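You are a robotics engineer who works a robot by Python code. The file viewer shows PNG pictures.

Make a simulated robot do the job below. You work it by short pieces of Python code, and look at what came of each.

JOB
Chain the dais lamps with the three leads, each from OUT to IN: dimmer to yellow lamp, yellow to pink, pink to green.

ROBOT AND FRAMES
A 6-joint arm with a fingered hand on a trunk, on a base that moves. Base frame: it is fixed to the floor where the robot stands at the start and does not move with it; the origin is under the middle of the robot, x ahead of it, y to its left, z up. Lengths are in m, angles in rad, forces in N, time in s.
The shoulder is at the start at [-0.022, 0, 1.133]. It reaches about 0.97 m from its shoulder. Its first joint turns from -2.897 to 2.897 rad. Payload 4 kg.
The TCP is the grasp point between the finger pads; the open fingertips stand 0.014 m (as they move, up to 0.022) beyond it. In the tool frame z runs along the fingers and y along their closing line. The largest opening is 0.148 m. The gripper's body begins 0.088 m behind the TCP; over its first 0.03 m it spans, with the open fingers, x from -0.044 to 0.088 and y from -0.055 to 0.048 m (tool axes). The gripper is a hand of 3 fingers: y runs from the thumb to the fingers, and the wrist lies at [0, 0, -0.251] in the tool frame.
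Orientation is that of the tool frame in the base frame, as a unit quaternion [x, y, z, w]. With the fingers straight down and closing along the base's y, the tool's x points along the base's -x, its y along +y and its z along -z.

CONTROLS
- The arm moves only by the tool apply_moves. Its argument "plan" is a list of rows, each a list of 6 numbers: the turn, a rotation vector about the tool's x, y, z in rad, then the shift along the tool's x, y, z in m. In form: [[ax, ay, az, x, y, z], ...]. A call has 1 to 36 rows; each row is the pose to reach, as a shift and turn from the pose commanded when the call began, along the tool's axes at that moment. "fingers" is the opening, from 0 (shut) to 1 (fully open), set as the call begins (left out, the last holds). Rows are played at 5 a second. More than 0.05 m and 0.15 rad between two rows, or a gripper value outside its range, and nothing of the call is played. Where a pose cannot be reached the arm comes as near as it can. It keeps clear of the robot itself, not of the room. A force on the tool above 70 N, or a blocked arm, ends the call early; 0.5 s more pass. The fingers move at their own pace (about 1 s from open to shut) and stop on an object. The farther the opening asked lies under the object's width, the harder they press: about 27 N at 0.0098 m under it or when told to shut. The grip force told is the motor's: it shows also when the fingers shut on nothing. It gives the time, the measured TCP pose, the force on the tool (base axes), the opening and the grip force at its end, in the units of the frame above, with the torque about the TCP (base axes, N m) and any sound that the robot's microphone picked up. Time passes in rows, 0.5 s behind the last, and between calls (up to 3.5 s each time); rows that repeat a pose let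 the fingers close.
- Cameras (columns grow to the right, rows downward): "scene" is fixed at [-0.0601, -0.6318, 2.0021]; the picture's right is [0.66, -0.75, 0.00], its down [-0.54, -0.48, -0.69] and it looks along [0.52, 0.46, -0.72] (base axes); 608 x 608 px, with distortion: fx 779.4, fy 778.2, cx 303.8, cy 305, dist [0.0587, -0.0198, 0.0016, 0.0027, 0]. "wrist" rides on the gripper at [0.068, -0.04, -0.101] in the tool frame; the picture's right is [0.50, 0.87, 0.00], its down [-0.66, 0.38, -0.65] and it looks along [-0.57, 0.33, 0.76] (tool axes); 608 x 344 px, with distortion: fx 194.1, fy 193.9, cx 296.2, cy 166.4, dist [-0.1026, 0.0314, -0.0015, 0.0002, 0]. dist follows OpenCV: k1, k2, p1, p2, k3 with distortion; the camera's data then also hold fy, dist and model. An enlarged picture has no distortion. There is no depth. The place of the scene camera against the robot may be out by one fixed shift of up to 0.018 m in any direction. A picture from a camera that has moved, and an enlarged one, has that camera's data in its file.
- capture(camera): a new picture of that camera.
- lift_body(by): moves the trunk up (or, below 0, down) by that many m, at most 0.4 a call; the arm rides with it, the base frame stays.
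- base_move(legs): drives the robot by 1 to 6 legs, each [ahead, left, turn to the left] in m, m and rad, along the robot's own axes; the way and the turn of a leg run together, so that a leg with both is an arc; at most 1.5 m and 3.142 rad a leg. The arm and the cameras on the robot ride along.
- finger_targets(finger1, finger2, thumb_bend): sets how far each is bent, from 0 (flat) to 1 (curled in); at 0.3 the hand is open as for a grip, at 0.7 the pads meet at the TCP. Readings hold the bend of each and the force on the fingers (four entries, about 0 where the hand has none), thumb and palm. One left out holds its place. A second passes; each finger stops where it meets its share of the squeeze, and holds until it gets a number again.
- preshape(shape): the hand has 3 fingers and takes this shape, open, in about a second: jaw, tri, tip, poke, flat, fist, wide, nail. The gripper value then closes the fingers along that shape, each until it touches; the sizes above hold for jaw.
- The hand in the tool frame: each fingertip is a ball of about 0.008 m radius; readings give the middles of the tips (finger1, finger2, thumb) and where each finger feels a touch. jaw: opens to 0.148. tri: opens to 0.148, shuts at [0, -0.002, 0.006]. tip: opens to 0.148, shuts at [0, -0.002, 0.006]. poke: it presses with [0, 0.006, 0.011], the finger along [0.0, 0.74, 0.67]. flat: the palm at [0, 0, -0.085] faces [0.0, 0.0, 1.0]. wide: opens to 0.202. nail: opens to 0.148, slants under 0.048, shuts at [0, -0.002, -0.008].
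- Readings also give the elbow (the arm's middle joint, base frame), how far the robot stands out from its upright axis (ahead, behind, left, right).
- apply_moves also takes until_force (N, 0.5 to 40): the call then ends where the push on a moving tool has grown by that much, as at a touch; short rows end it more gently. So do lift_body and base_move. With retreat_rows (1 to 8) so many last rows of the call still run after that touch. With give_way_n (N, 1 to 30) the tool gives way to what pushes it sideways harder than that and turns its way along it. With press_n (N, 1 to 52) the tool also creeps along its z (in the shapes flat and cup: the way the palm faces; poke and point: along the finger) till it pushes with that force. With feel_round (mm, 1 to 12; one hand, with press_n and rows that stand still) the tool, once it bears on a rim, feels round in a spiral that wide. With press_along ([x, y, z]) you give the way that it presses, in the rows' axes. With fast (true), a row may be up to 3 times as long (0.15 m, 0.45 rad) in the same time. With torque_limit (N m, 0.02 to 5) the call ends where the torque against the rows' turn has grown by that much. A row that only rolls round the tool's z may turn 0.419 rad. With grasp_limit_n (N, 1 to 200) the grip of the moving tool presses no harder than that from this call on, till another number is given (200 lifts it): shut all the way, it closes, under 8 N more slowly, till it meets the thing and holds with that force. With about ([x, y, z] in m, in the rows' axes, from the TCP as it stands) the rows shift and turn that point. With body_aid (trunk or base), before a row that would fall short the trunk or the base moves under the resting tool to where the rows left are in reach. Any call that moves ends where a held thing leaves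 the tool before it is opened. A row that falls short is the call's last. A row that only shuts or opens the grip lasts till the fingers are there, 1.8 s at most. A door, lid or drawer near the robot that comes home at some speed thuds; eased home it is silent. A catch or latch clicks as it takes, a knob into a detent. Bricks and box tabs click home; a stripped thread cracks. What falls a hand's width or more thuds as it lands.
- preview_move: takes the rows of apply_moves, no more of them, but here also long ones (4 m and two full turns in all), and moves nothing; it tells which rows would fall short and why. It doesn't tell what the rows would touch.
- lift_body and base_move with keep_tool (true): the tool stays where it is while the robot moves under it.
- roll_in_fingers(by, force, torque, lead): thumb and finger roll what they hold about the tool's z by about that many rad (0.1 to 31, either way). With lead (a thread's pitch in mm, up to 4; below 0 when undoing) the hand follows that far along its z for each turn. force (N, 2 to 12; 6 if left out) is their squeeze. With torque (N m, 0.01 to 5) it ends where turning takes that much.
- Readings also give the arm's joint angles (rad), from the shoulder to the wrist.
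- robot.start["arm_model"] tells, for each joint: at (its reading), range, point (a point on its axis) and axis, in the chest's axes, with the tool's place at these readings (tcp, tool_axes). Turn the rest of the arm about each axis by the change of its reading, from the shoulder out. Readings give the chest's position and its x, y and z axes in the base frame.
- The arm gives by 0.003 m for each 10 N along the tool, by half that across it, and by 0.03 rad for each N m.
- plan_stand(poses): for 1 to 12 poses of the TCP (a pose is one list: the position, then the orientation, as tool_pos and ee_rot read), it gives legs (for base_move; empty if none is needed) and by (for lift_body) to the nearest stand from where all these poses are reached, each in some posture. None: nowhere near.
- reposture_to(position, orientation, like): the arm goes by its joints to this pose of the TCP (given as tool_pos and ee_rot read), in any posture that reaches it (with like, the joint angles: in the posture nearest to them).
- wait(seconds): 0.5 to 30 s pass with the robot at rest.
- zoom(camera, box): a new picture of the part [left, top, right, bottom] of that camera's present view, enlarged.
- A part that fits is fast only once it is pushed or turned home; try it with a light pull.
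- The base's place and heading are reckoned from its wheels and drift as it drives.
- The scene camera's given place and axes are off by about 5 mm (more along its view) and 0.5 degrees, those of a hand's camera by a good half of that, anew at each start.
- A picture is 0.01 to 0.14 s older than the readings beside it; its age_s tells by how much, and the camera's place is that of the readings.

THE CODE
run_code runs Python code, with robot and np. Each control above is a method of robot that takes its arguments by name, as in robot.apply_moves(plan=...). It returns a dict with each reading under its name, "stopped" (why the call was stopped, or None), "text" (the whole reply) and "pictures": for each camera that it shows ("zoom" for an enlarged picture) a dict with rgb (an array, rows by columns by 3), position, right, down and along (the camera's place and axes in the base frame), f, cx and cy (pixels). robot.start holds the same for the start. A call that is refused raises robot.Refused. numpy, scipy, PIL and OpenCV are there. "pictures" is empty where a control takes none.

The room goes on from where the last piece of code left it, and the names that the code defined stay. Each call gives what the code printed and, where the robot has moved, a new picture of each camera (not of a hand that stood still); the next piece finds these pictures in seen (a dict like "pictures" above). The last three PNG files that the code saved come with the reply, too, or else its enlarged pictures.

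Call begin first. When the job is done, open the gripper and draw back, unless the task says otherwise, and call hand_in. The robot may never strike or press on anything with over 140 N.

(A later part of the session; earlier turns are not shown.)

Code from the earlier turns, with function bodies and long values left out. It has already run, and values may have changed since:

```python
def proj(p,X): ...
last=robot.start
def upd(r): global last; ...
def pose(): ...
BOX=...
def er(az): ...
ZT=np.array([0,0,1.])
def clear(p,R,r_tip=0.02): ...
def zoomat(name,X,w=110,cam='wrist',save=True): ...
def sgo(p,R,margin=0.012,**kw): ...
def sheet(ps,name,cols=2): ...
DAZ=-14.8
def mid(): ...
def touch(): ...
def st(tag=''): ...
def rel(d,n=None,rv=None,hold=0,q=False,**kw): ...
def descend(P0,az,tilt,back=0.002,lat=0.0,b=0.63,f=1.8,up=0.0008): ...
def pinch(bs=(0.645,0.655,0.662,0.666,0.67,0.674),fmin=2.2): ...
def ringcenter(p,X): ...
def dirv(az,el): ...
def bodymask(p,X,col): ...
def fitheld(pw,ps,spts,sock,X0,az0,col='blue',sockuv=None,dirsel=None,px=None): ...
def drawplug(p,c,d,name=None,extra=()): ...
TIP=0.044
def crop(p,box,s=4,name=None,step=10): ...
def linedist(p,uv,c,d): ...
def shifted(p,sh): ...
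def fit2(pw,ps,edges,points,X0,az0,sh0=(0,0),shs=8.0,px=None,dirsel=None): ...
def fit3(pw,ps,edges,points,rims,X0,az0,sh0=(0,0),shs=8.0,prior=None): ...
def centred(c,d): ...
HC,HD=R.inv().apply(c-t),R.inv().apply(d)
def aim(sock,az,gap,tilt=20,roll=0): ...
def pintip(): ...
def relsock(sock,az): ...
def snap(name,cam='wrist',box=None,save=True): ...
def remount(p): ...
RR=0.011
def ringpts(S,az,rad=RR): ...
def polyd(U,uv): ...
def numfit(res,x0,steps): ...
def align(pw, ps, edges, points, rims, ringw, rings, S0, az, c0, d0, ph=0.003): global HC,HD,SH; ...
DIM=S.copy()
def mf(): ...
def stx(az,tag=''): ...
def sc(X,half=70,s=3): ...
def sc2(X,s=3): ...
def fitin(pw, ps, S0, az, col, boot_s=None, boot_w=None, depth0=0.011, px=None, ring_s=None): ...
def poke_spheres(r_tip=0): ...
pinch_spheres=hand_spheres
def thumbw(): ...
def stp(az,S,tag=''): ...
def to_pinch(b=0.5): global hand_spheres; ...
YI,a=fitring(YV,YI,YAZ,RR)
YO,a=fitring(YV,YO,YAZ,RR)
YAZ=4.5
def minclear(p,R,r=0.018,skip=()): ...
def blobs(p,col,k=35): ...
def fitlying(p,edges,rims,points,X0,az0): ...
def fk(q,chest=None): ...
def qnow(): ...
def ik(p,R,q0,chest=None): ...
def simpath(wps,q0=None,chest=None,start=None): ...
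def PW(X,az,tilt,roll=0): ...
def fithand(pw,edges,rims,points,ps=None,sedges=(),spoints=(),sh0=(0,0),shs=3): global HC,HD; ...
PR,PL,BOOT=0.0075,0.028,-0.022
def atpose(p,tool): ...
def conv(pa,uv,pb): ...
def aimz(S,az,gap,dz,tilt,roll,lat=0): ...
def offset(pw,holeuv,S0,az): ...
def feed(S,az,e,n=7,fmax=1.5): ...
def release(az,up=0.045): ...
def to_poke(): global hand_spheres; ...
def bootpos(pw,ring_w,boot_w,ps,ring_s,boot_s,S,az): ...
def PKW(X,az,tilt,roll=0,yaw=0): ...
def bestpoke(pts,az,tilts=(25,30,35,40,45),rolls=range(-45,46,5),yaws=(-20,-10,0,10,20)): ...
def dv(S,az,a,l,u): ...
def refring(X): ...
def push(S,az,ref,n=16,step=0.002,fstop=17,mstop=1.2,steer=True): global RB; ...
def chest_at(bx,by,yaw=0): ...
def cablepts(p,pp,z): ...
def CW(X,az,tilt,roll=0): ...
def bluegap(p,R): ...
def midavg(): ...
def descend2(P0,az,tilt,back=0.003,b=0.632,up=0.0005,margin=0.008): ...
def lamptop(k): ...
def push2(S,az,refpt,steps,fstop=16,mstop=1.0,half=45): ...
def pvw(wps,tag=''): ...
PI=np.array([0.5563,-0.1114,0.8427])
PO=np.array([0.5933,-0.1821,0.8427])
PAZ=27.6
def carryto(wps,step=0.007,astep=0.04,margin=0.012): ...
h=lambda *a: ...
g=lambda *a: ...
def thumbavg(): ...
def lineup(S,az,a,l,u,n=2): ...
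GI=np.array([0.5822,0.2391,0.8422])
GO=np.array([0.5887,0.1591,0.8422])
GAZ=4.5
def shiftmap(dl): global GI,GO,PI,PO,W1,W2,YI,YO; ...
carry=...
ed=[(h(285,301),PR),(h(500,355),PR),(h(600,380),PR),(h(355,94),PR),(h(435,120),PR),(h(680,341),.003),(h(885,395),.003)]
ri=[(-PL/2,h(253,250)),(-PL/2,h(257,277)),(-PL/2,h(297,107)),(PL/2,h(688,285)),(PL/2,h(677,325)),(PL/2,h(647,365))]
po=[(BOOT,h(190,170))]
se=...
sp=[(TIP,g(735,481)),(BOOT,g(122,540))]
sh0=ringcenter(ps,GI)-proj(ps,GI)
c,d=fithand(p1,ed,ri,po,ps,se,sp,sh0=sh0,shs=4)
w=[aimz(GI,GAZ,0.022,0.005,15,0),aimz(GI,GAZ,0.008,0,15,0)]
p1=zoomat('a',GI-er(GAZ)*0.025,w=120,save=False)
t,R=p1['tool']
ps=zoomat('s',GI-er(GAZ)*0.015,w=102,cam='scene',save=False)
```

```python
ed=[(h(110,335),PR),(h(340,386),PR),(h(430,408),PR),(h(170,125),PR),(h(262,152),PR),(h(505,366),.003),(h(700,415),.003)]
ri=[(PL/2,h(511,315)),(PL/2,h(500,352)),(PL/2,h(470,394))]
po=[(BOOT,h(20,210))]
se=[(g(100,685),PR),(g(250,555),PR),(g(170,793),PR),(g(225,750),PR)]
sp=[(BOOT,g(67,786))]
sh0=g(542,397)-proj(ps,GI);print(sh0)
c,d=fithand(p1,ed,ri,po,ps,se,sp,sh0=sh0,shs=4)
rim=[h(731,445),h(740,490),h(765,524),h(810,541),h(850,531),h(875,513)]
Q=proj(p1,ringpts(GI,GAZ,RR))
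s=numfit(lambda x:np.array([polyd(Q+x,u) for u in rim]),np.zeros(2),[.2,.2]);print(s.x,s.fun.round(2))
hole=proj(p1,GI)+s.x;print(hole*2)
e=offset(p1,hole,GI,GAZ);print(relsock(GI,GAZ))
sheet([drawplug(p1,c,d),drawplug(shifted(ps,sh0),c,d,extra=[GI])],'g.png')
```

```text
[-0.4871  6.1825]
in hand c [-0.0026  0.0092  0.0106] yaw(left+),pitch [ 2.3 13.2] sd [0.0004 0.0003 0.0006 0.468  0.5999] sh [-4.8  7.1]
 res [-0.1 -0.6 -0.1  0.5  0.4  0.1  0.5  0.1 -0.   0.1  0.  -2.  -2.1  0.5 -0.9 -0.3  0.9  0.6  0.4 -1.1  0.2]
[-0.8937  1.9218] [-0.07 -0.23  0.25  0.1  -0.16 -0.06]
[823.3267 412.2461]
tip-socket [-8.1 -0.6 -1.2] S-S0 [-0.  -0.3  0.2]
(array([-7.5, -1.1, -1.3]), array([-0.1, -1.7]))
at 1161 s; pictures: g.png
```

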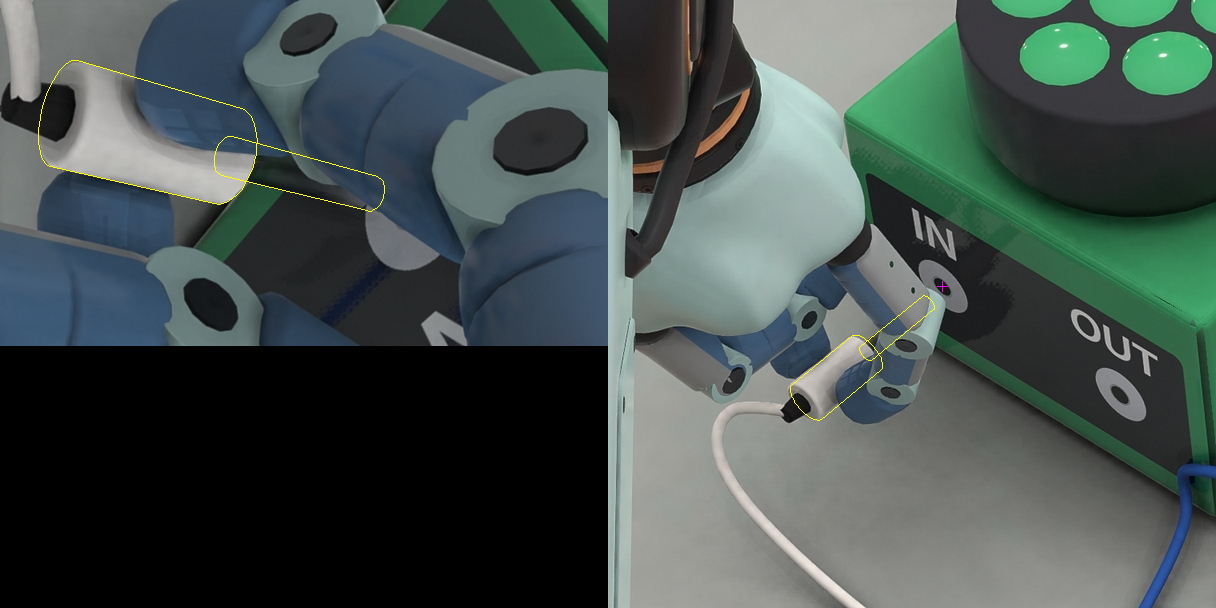

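```python
ims=feed(GI,GAZ,e,n=5,fmax=1.0)
fw=er(GAZ)
if not last['stopped'] and mf()@fw>-1.0:
    for i in range(5):
        rel(fw*0.0012,n=2,hold=5,q=True);stx(GAZ,i);print('    ',relsock(GI,GAZ))
        if mf()@fw<-0.9 or last['stopped']: break
p1=zoomat('a',GI-fw*0.02,w=120)
ps=zoomat('s',GI-fw*0.015,w=102,cam='scene')
```

```text
-3 F(fwd,left,up) [-0.  -0.4 -0. ] tips [[0.01, 0.007, 0.0051], [-0.0159, 0.0085, 0.0047]] ff [2.6, 2.8] [[0.0046, 0.0071, 0.0072], [-0.0103, 0.0079, 0.0073], -]  []
0 F(fwd,left,up) [0.  0.  0.1] tips [[0.01, 0.007, 0.0051], [-0.0159, 0.0085, 0.0047]] ff [2.5, 2.8] [[0.0038, 0.0071, 0.0072], [-0.0103, 0.008, 0.007], -]  []
      (array([-0.2,  1.4,  0.6]), array([-0.1, -1.7]))
1 F(fwd,left,up) [-0.1 -0.  -0.1] tips [[0.01, 0.007, 0.0051], [-0.0159, 0.0085, 0.0047]] ff [2.5, 2.8] [[0.0034, 0.0066, 0.0069], [-0.0099, 0.0079, 0.0069], -]  []
      (array([ 2.2, -1.4, -1.2]), array([-0.1, -1.7]))
2 F(fwd,left,up) [ 0.2 -0.1  0. ] tips [[0.01, 0.007, 0.0051], [-0.0159, 0.0085, 0.0047]] ff [2.5, 2.5] [[0.0039, 0.007, 0.0076], [-0.0094, 0.0075, 0.0075], -]  []
      (array([ 4.9, -1.2,  1. ]), array([-0.1, -1.7]))
3 F(fwd,left,up) [ 0.1 -0.1 -0.3] tips [[0.01, 0.007, 0.0051], [-0.0159, 0.0085, 0.0047]] ff [2.7, 2.7] [[0.0039, 0.0065, 0.0072], [-0.0097, 0.0079, 0.0067], -]  []
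      (array([ 7.2, -1.2,  0.4]), array([-0.1, -1.7]))
4 F(fwd,left,up) [-0.1 -0.1 -0.2] tips [[0.01, 0.007, 0.0051], [-0.0159, 0.0085, 0.0047]] ff [2.5, 2.9] [[0.0042, 0.0073, 0.0073], [-0.0094, 0.0074, 0.0067], -]  []
      (array([ 8.4, -0.4,  1.5]), array([-0.1, -1.7]))
  STOP: stopped in row 5: the held thing left the tool; the commanded pose is now the measured one
0 F(fwd,left,up) [-0.5 -1.3 -0. ] tips [[0.0143, 0.0074, 0.0063], [-0.0133, 0.009, 0.0062]] ff [0.0, 0.2]  stopped in row 5: the held thing left the tool; th []
     (array([10.3, -0.6,  1.1]), array([-0.1, -1.7]))
at 1172 s; pictures: scene, wrist, g.png, a.png, s.png
```

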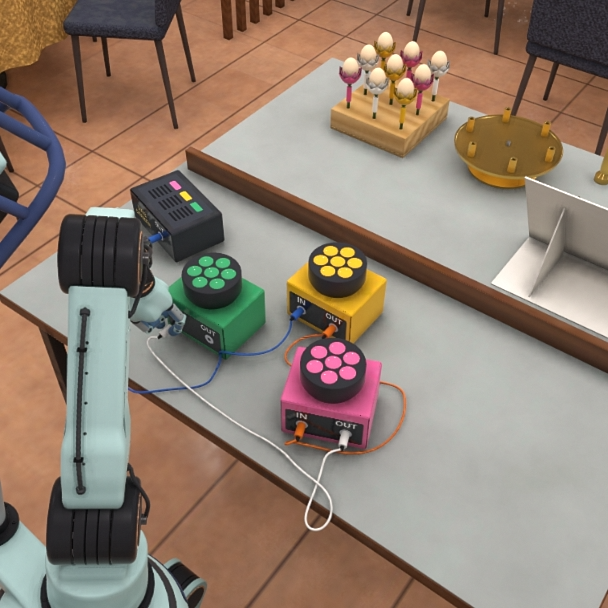

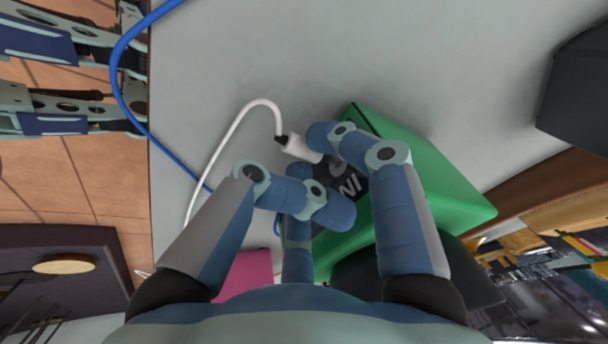

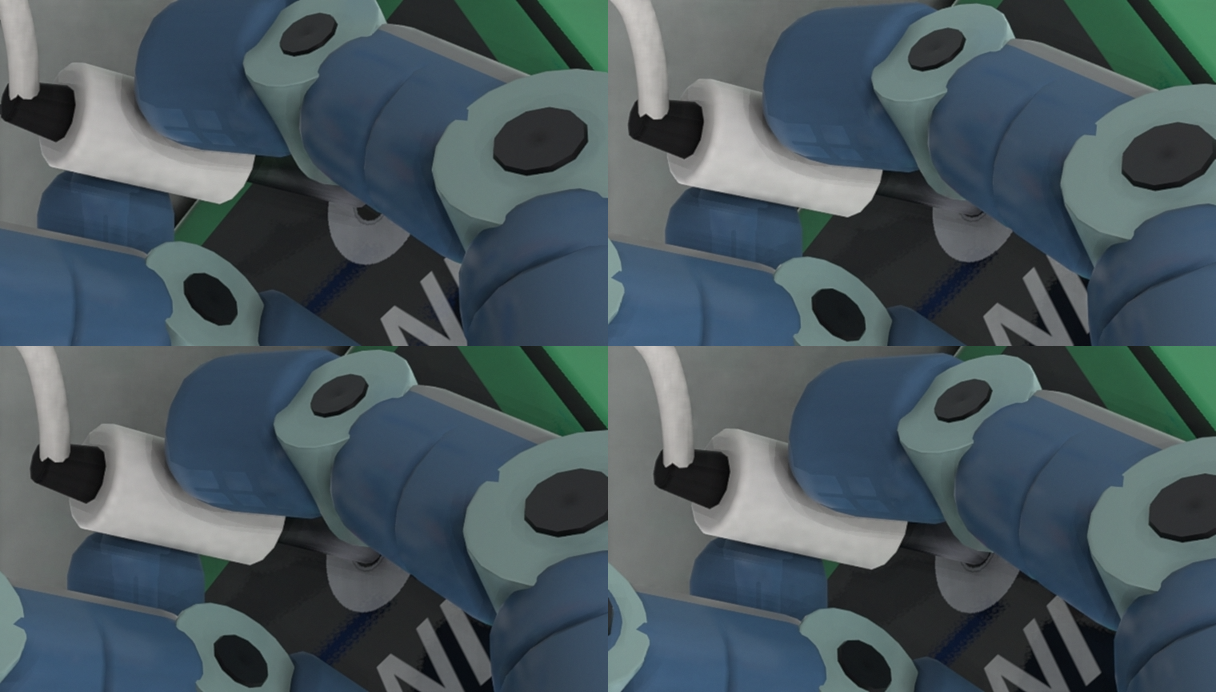

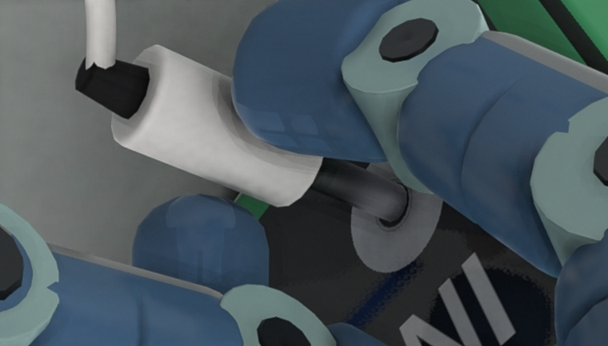

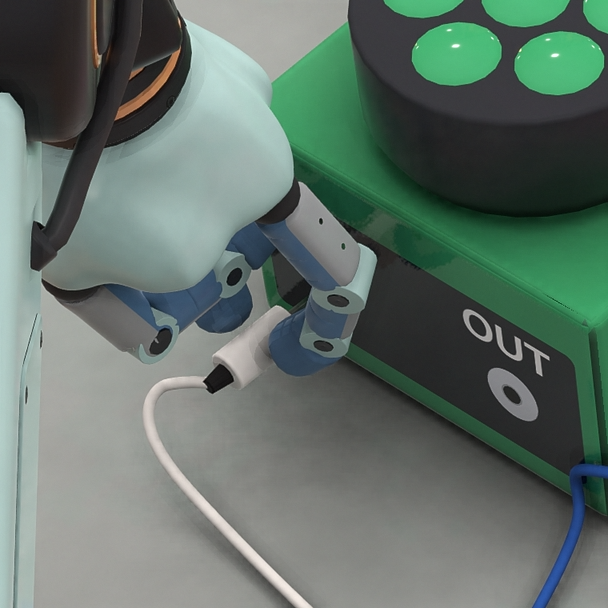

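```python
rel(ZT*0.03,n=6,hold=1,q=True,until_force=5)
rel(ZT*0.11-er(GAZ)*0.005,n=8,hold=3,q=True,until_force=5);print(clear(*pose(),0.023))
p1=zoomat('a',GI-er(GAZ)*0.028,w=100,save=False)
ps=zoomat('s',GI-er(GAZ)*0.028,w=102,cam='scene',save=False)
B0=dv(GI,GAZ,-0.055,0,0)
crop(drawplug(p1,dv(GI,GAZ,-0.033,0,0),er(GAZ),extra=[GI,B0]),(0,0,608,344),2,'a.png')
crop(drawplug(ps,dv(GI,GAZ,-0.033,0,0),er(GAZ),extra=[GI,B0]),(154,154,454,454),3,'s.png')
```

```text
{}
at 1179 s; pictures: scene, wrist, a.png, s.png
```

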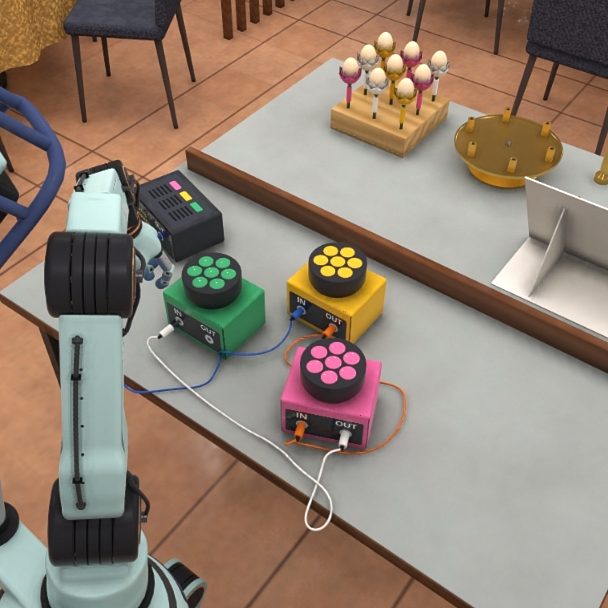

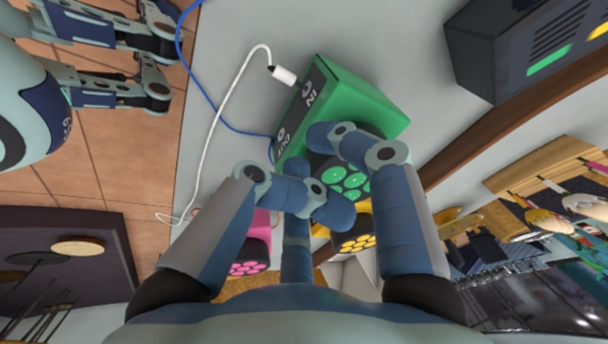

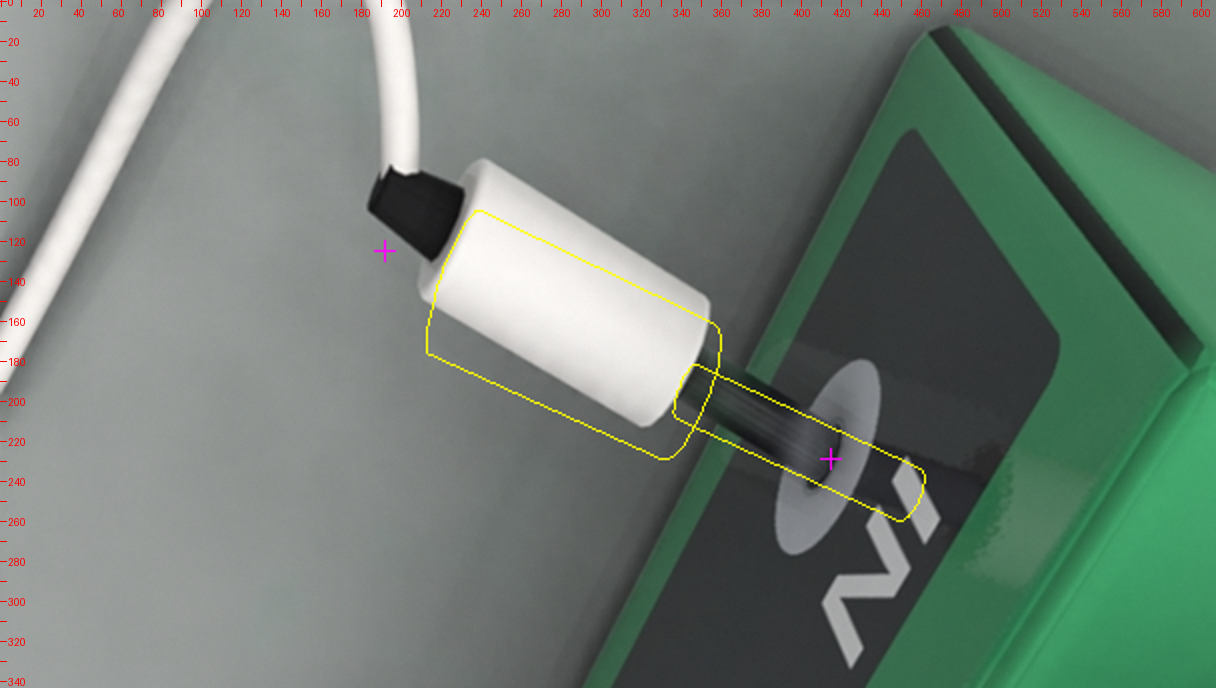

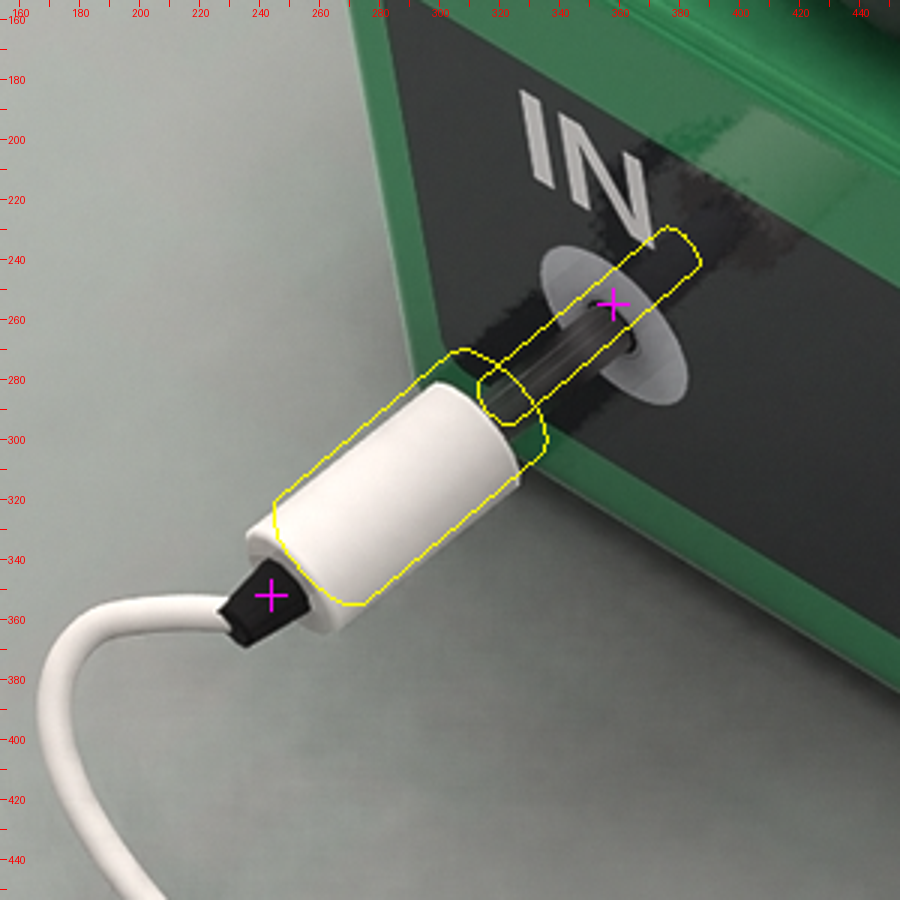

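```python
Bp=bootpos(p1,h(828,457),h(379,190),ps,g(614,325),g(233,628),GI,GAZ)
to_poke()
pts=[dv(GI,GAZ,-0.072,0,-0.005),dv(GI,GAZ,-0.041,0,-0.001)]
for tl,ro,ya in[(32,0,0),(35,0,0),(35,10,0)]:
    w=[PKW(pts[0]+ZT*0.06,GAZ,tl,ro,ya),PKW(pts[0],GAZ,tl,ro,ya),PKW(pts[1],GAZ,tl,ro,ya)];pvw(w,(tl,ro,ya,minclear(*w[2])))
simpath([PKW(pts[0]+ZT*0.06,GAZ,32,0),PKW(pts[0],GAZ,32,0),PKW(pts[1],GAZ,32,0)])
```

```text
boot-socket [-57.    4.4  -3.4] miss [0.0003 0.0003]
[[0.0164, 0.0087, -0.0319], [-0.0164, 0.0107, -0.0318], [0.0002, 0.0001, 0.0062]]
(32, 0, 0, (0.0319, 'green', 'f1')) 4 every row is in reach
(35, 0, 0, (0.0327, 'green', 'th')) 4 every row is in reach
(35, 10, 0, (0.0327, 'green', 'th')) 4 every row is in reach
[0.507 0.233 0.903] q [-1.01  0.12  2.24 -1.18  0.64  1.87] min|q5| 0.64 err 0.000 margin 0.32 j3 clear (1, None)
[0.507 0.233 0.843] q [-0.98  0.25  2.29 -1.44  0.58  2.16] min|q5| 0.58 err 0.000 margin 0.28 j3 clear (0.0285, 'table', 'th', np.float64(1.0))
[0.538 0.236 0.847] q [-0.92  0.27  2.22 -1.4   0.55  2.05] min|q5| 0.55 err 0.000 margin 0.35 j3 clear (0.0288, 'table', 'th', np.float64(0.08))
at 1184 s; pictures: scene, wrist
```

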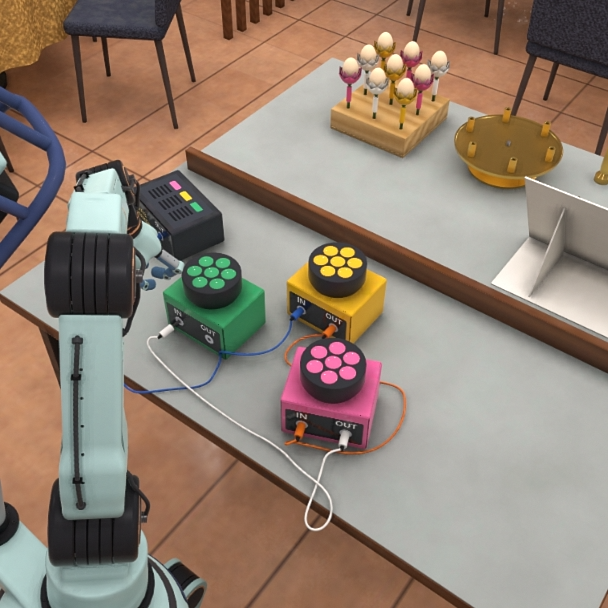

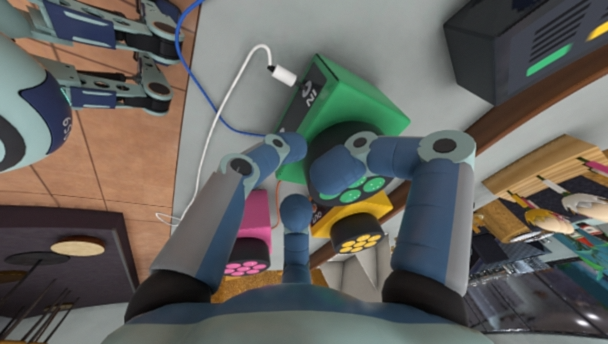

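```python
tl,ro=32,0
sgo(*PKW(dv(GI,GAZ,-0.076,-0.005,0.06),GAZ,tl,ro),step=0.02,astep=0.08)
sgo(*PKW(dv(GI,GAZ,-0.076,-0.005,0.016),GAZ,tl,ro),step=0.012,hold=2);lineup(GI,GAZ,-0.075,-0.005,0.016,1)
rel(ZT*-0.019,n=5,hold=2,q=True,until_force=4);stp(GAZ,GI,'down')
lineup(GI,GAZ,-0.069,0.0042,-0.0034,4)
p1=zoomat('a',GI-er(GAZ)*0.055-ZT*0.003,w=120)
ps=zoomat('s',GI-er(GAZ)*0.04,w=102,cam='scene')
```

```text
err [ 0.6  0.9 -1.2]
lined F [-0.4  0.1 -0.1] thumb-sock [-76.1  -5.8  15.8] tip [0.0002, 0.0001, 0.0062] ff 0.0   []
down F [ 0.3  0.6 -0.4] thumb-sock [-76.2  -4.9  -2.9] tip [0.0002, 0.0001, 0.0062] ff 0.0   []
err [ 7.   7.8 -0.6]
err [ 1.   2.2 -0.1]
err [-0.8  0.7  0. ]
err [0.7 0.1 0.7]
lined F [-0.1 -0.2 -0.1] thumb-sock [-69.1   4.3  -2. ] tip [0.0002, 0.0001, 0.0062] ff 0.0   []
at 1194 s; pictures: scene, wrist, a.png, s.png
```

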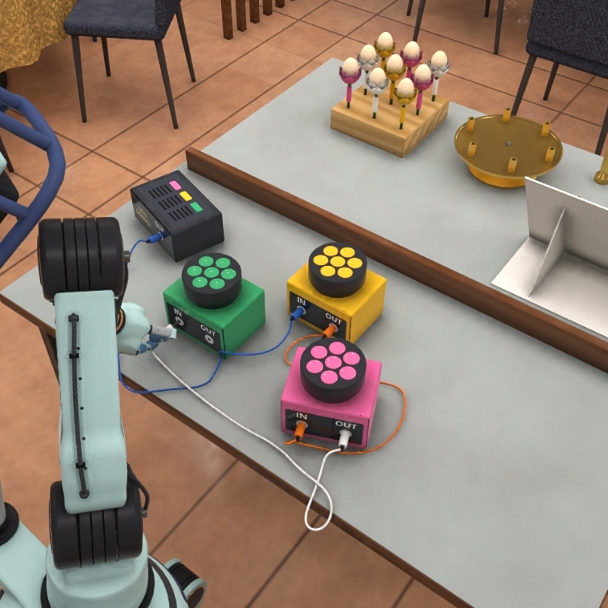

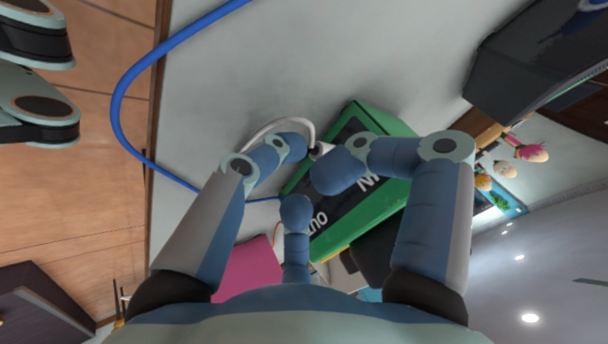

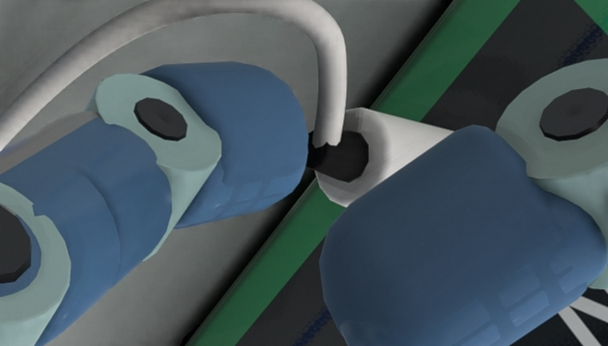

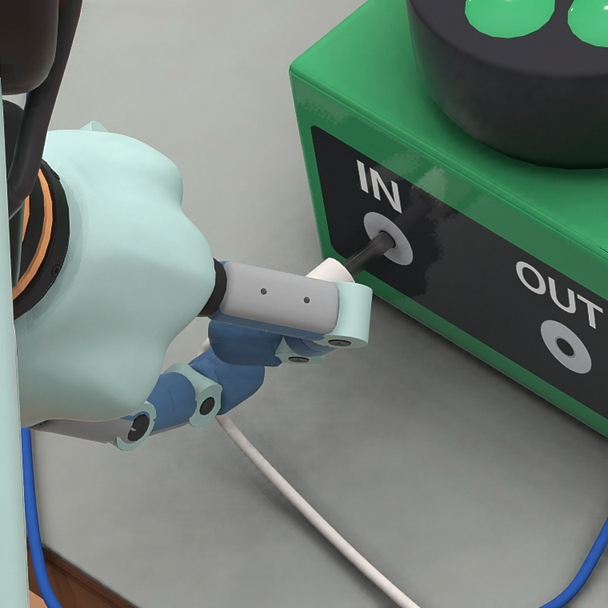

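```python
fw=er(GAZ);lf=er(GAZ+90);ims=[]
for a,l,u in[(0.003,0,-0.0005),(0.0018,0,0),(0.0012,-0.0008,0.0004),(0.001,-0.0012,0.0007),(0.001,-0.0012,0.0007),(0.001,-0.001,0.0005)]:
    rel(fw*a+lf*l+ZT*u,n=2,hold=4,q=True,until_force=8);stp(GAZ,GI,(a,l,u));ims.append(zoomat('f',GI-fw*0.05,w=120,save=False))
sheet(ims,'g.png');e=thumbavg()-GI;print(e@fw,e@lf,e[2])
ps=zoomat('s',GI-er(GAZ)*0.04,w=102,cam='scene')
```

```text
(0.003, 0, -0.0005) F [-0.  -0.1  0.1] thumb-sock [-65.5   2.9  -4.1] tip [0.0002, 0.0001, 0.0062] ff 0.0   []
(0.0018, 0, 0) F [-0.6  0.2  0.3] thumb-sock [-64.2   3.2  -2.6] tip [0.0002, 0.0001, 0.0062] ff 0.7 [-, -, [-0.0004, 0.006, 0.0099]]  []
(0.0012, -0.0008, 0.0004) F [-2.5 -0.3  0.5] thumb-sock [-63.7   3.2  -2.8] tip [0.0002, 0.0001, 0.0062] ff 1.4 [-, -, [-0.0001, 0.0056, 0.0087]]  []
(0.001, -0.0012, 0.0007) F [-3.  -0.1  0. ] thumb-sock [-63.4   1.3  -2.7] tip [0.0002, 0.0001, 0.0062] ff 2.3 [-, -, [0.0006, 0.005, 0.0095]]  []
(0.001, -0.0012, 0.0007) F [-3.6  0.   0.4] thumb-sock [-62.6   0.6  -3.4] tip [0.0002, 0.0001, 0.0062] ff 1.9 [-, -, [0.0002, 0.0053, 0.0094]]  []
(0.001, -0.001, 0.0005) F [-3.6  0.1  0.2] thumb-sock [-62.2   0.3  -2.6] tip [0.0005, -0.0003, 0.007] ff 2.2 [-, -, [0.0001, 0.0054, 0.0091]]  []
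-0.062241585137716895 0.0002482540958943661 -0.0027535133456639826
at 1204 s; pictures: scene, wrist, g.png, s.png
```

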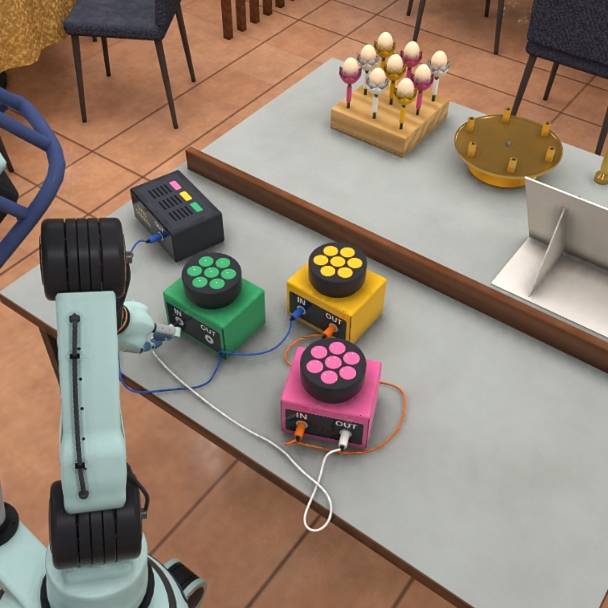

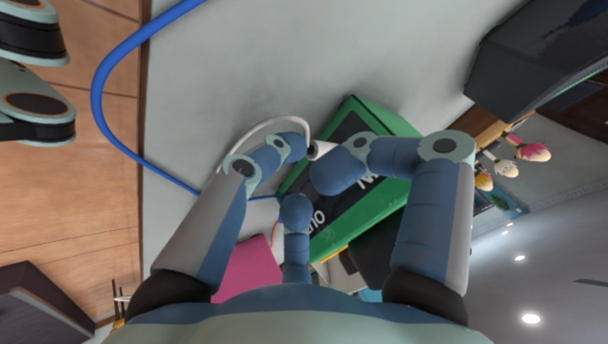

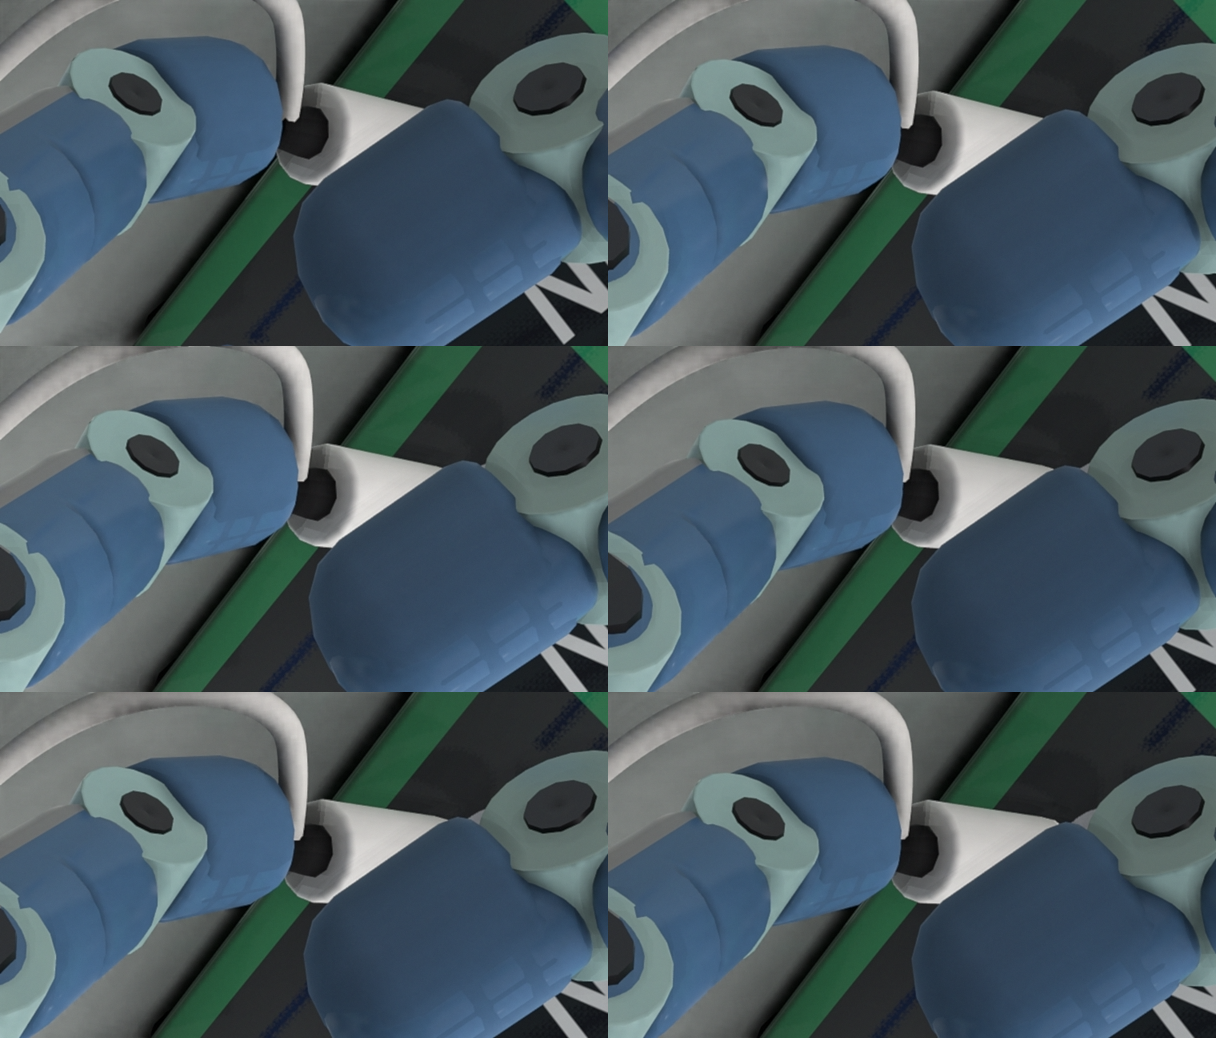

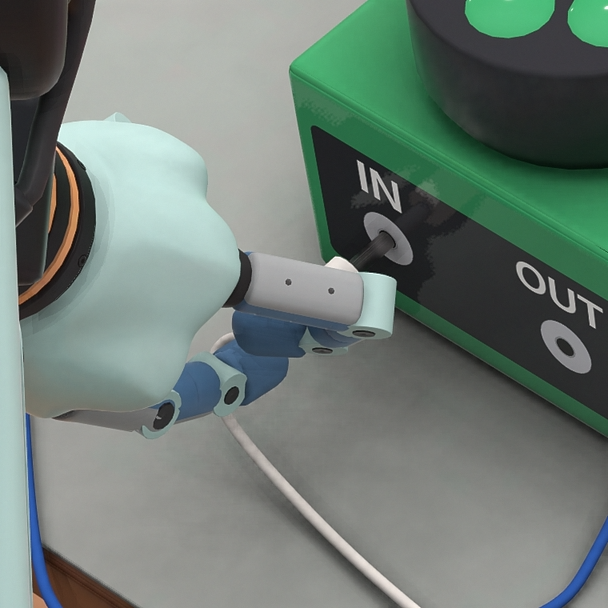

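```python
rel(fw*0.001+ZT*0.0015-lf*0.0003,n=2,hold=4,q=True,until_force=8);stp(GAZ,GI,'level')
push2(GI,GAZ,lamptop('green'),[0.0025]*8+[0.0012]*5)
p1=zoomat('a',GI-er(GAZ)*0.03,w=120)
```

```text
level F [-4.1  0.1 -0.3] thumb-sock [-60.9  -1.2  -1. ] tip [0.0001, -0.0004, 0.0063] ff 2.6 [-, -, [0.0001, 0.0045, 0.008]]  []
0 moved 0.0 (1.00) F [-2.8  0.2 -0.2] thumb-sock [-56.5  -1.1  -0.2] tip [-0.0005, 0.0005, 0.0064] ff 1.3 [-, -, [-0.0001, 0.0058, 0.0092]]  []
1 moved 0.0 (1.00) F [-3.9  0.1 -0.1] thumb-sock [-54.9  -0.6  -0.4] tip [0.0001, -0.0002, 0.0066] ff 2.3 [-, -, [0.0, 0.0041, 0.0096]]  []
2 moved 0.0 (1.00) F [-6.5  0.1  0. ] thumb-sock [-53.6  -1.    1.4] tip [0.0001, -0.0002, 0.0066] ff 4.6 [-, -, [-0.0001, 0.0052, 0.0093]]  []
3 moved 0.0 (1.00) F [-10.4  -0.1   0.1] thumb-sock [-53.1  -1.2   0.4] tip [-0.0006, -0.0012, 0.0059] ff 7.6 [-, -, [-0.0006, 0.0035, 0.0093]]  []
4 moved 0.0 (1.00) F [-9.7 -0.4 -0.6] thumb-sock [-49.8  -1.   -0.7] tip [-0.0003, 0.0007, 0.0059] ff 6.3 [-, -, [-0.0004, 0.0055, 0.0091]]  []
5 moved 0.0 (1.00) F [-8.6  0.  -0. ] thumb-sock [-46.   -0.6  -0.9] tip [0.0002, 0.0003, 0.0062] ff 5.3 [-, -, [-0.0006, 0.0047, 0.0087]]  []
6 moved 0.0 (1.00) F [-8.8 -0.2 -0.2] thumb-sock [-44.4  -2.1   0.4] tip [0.0002, 0.0003, 0.0062] ff 5.3 [-, -, [-0.0004, 0.0047, 0.0089]]  []
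7 moved 0.0 (1.00) F [-9.9 -0.3  0.4] thumb-sock [-41.3  -1.6   1.2] tip [0.0002, 0.0003, 0.0062] ff 7.1 [-, -, [-0.0002, 0.0054, 0.009]]  []
8 moved 0.0 (1.00) F [-10.8  -1.   -0.7] thumb-sock [-43.6  -0.7  -0.9] tip [0.0004, -0.0014, 0.0055] ff 7.0 [-, -, [0.0005, 0.0039, 0.0092]]  []
9 moved 0.0 (1.00) F [-12.1  -0.7  -0.5] thumb-sock [-41.8  -2.6   0.3] tip [-0.0008, 0.0, 0.0063] ff 8.1 [-, -, [0.0005, 0.0046, 0.0091]]  []
10 moved 0.0 (1.00) F [-14.2  -0.2  -0.8] thumb-sock [-41.   -2.3   0.6] tip [-0.0008, 0.0, 0.0063] ff 10.4 [-, -, [0.0, 0.0034, 0.009]]  []
home?
at 1221 s; pictures: scene, wrist, a.png
```

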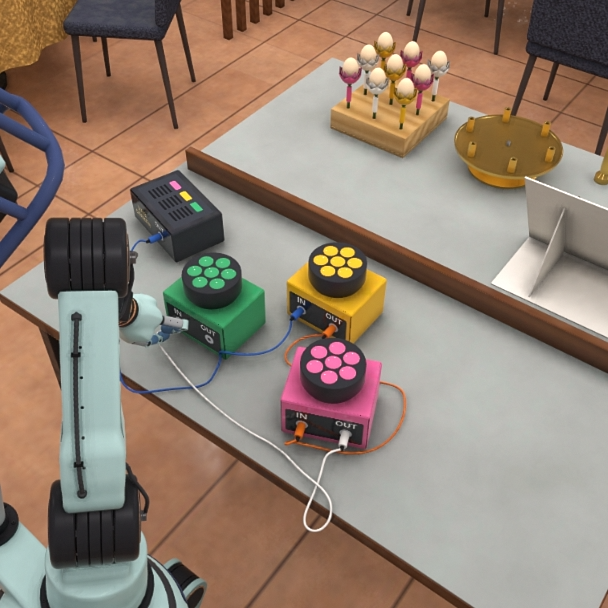

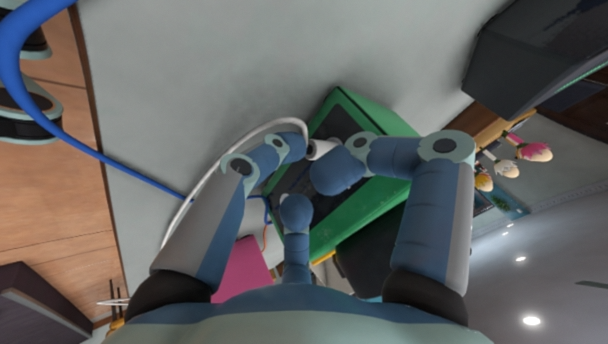

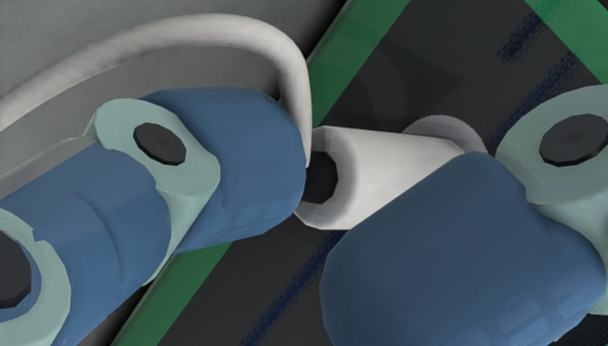

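```python
push2(GI,GAZ,lamptop('green'),[0.0007])
rel(-fw*0.012,n=4,hold=1,q=True);rel(-fw*0.006-lf*0.003,n=2,hold=1,q=True);stp(GAZ,GI,'back')
rel(ZT*0.05,n=6,hold=2,q=True,until_force=5)
p1=zoomat('a',GI-fw*0.015,w=110,save=False)
rel(ZT*0.06,n=5,hold=2,q=True,until_force=5)
p2=zoomat('b',GI-fw*0.015,w=100,save=False)
sheet([p1,p2],'g.png')
ps=zoomat('s',GI-fw*0.015,w=102,cam='scene')
```

```text
0 moved 0.0 (1.00) F [-15.9  -0.6  -0.3] thumb-sock [-42.   -1.5   0. ] tip [-0.0001, -0.0014, 0.0066] ff 12.0 [-, -, [-0.0005, 0.0042, 0.0095]]  []
back F [ 0.2 -0.  -0.5] thumb-sock [-53.4  -4.1  -0.5] tip [0.0, -0.0002, 0.0056] ff 0.0   []
at 1231 s; pictures: scene, wrist, g.png, s.png
```

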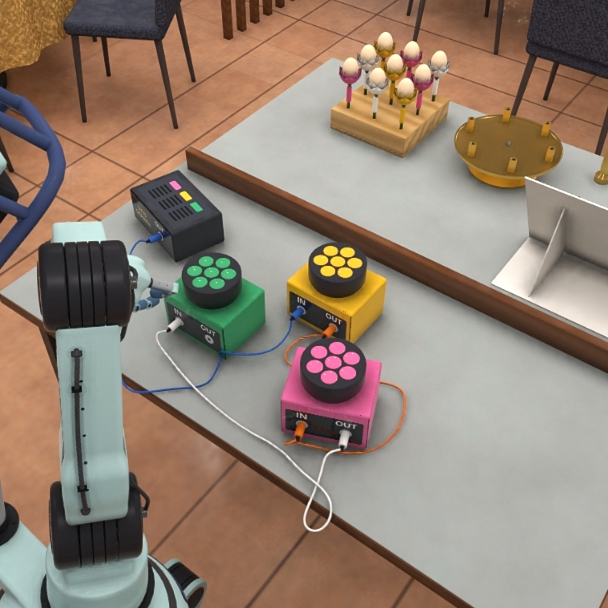

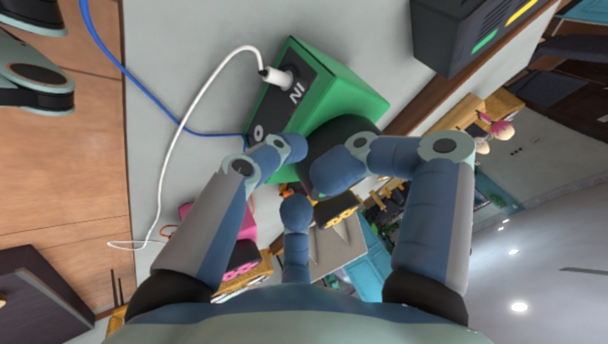

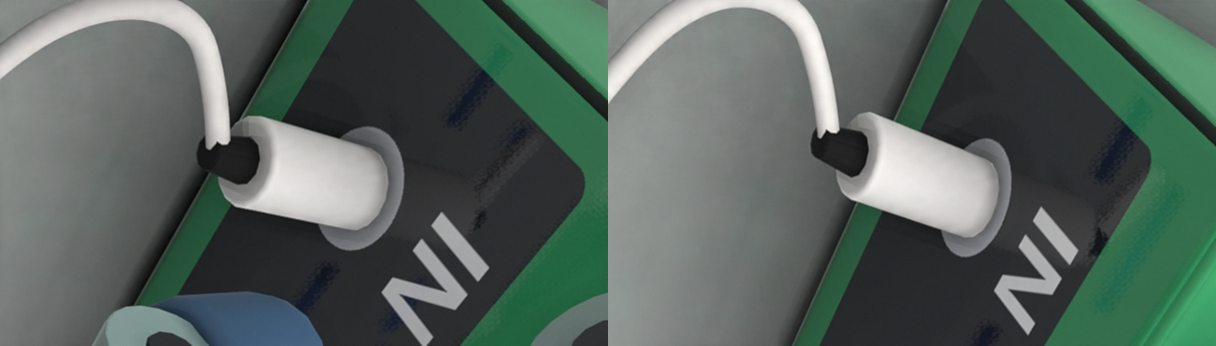

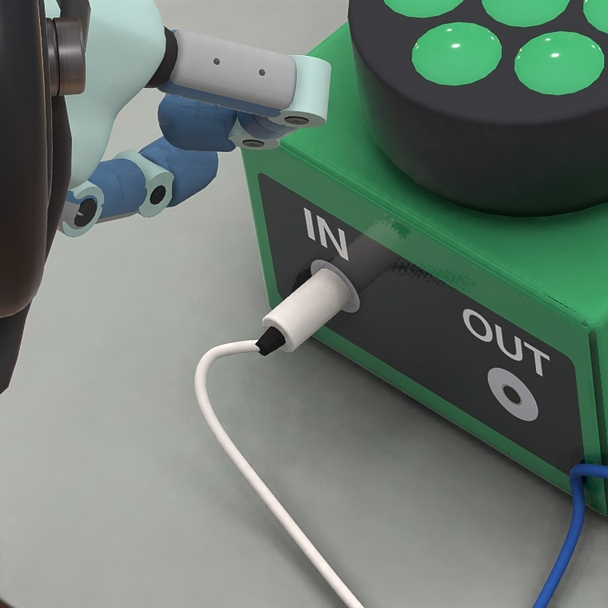

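```python
t,R0=pose();sgo(t+ZT*0.06,R0,step=0.02)
sgo(*PW([0.58,0.22,1.08],0,8),step=0.025,hold=1)
upd(robot.preshape(shape='jaw'));upd(robot.apply_moves(plan=[[0]*6]*5,fingers=1.0));print(last['width'],last['bend'])
hand_spheres=pinch_spheres
DO=np.r_[BOX['dimmer']['c'],0.843];print(DIM,DAZ)
ims=[zoomat('w',X,w=100,save=False) for X in(DO,GI,YI,YO)]
sheet(ims,'g.png')
```

```text
0.1477 [0.29, 0.3, 0.3]
[0.7253 0.4639 0.8432] -14.8
at 1235 s; pictures: scene, wrist, g.png
```

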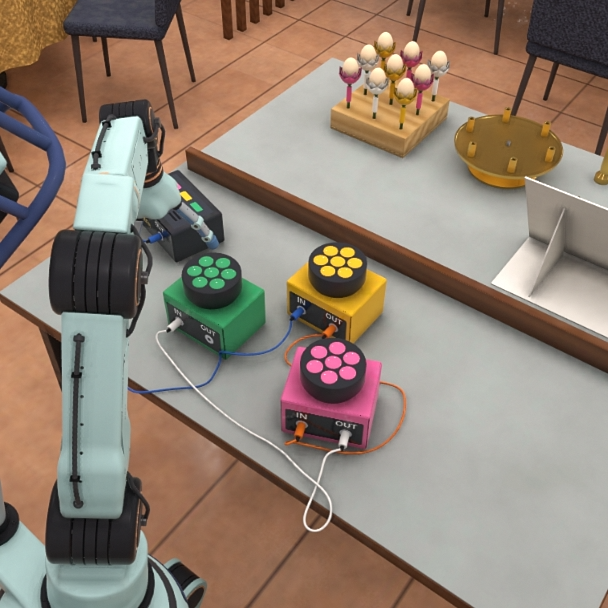

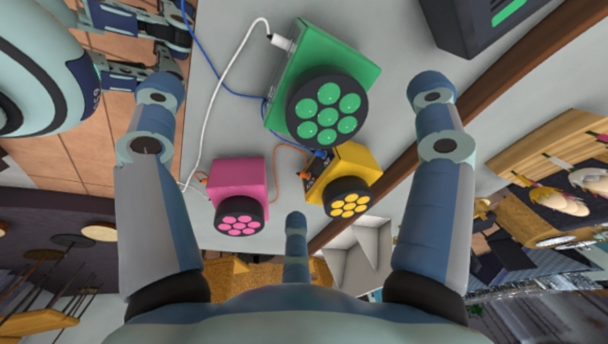

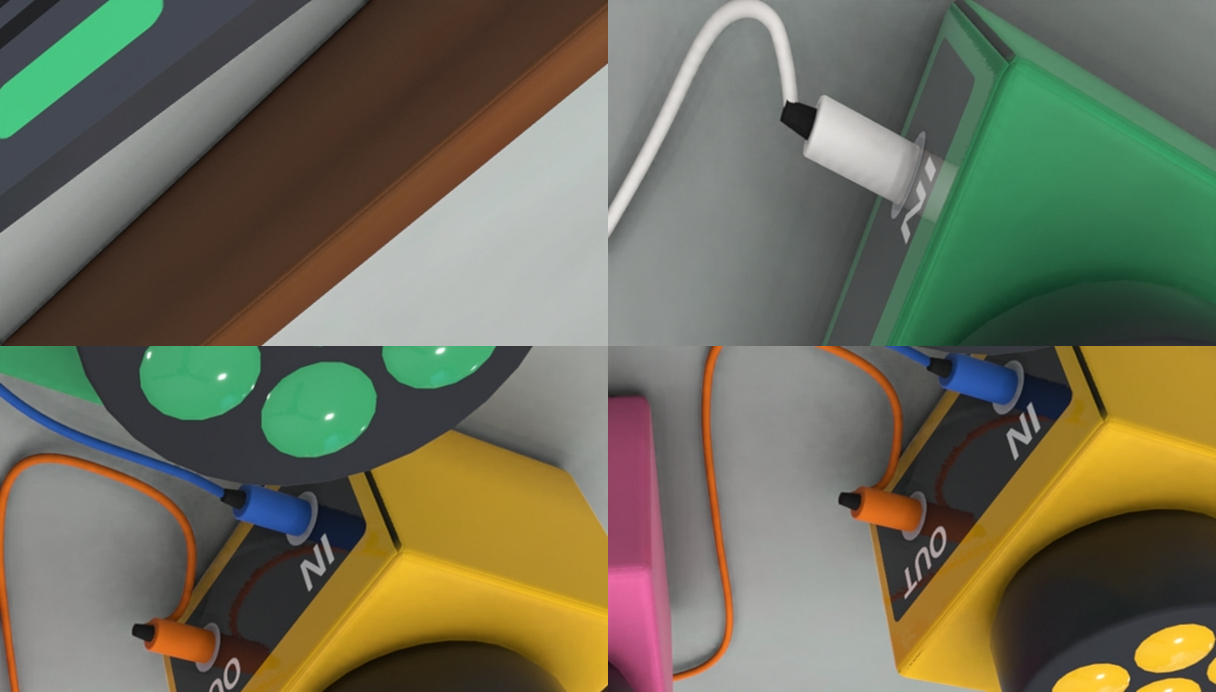

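```python
sgo(*PW([0.60,0.10,1.17],0,5),step=0.03,hold=1)
r=upd(robot.base_move(legs=[[-0.2,0,0]]));print(r['stopped'],r['tool_pos'],r['width'])
upd(robot.wait(seconds=3))
ims=[zoomat('z',X,w=102,cam='scene',save=False) for X in(DIM,(YI+YO)/2-er(YAZ)*0.02,(PI+PO)/2-er(PAZ)*0.02,(GI+GO)/2-er(GAZ)*0.02)]
sheet(ims,'g.png')
now=snap('n','scene',save=False);sheet([robot.start['pictures']['scene'],now],'c.png')
```

```text
None [0.3874, 0.0983, 1.1747] 0.1477
at 1242 s; pictures: scene, wrist, g.png, c.png
```

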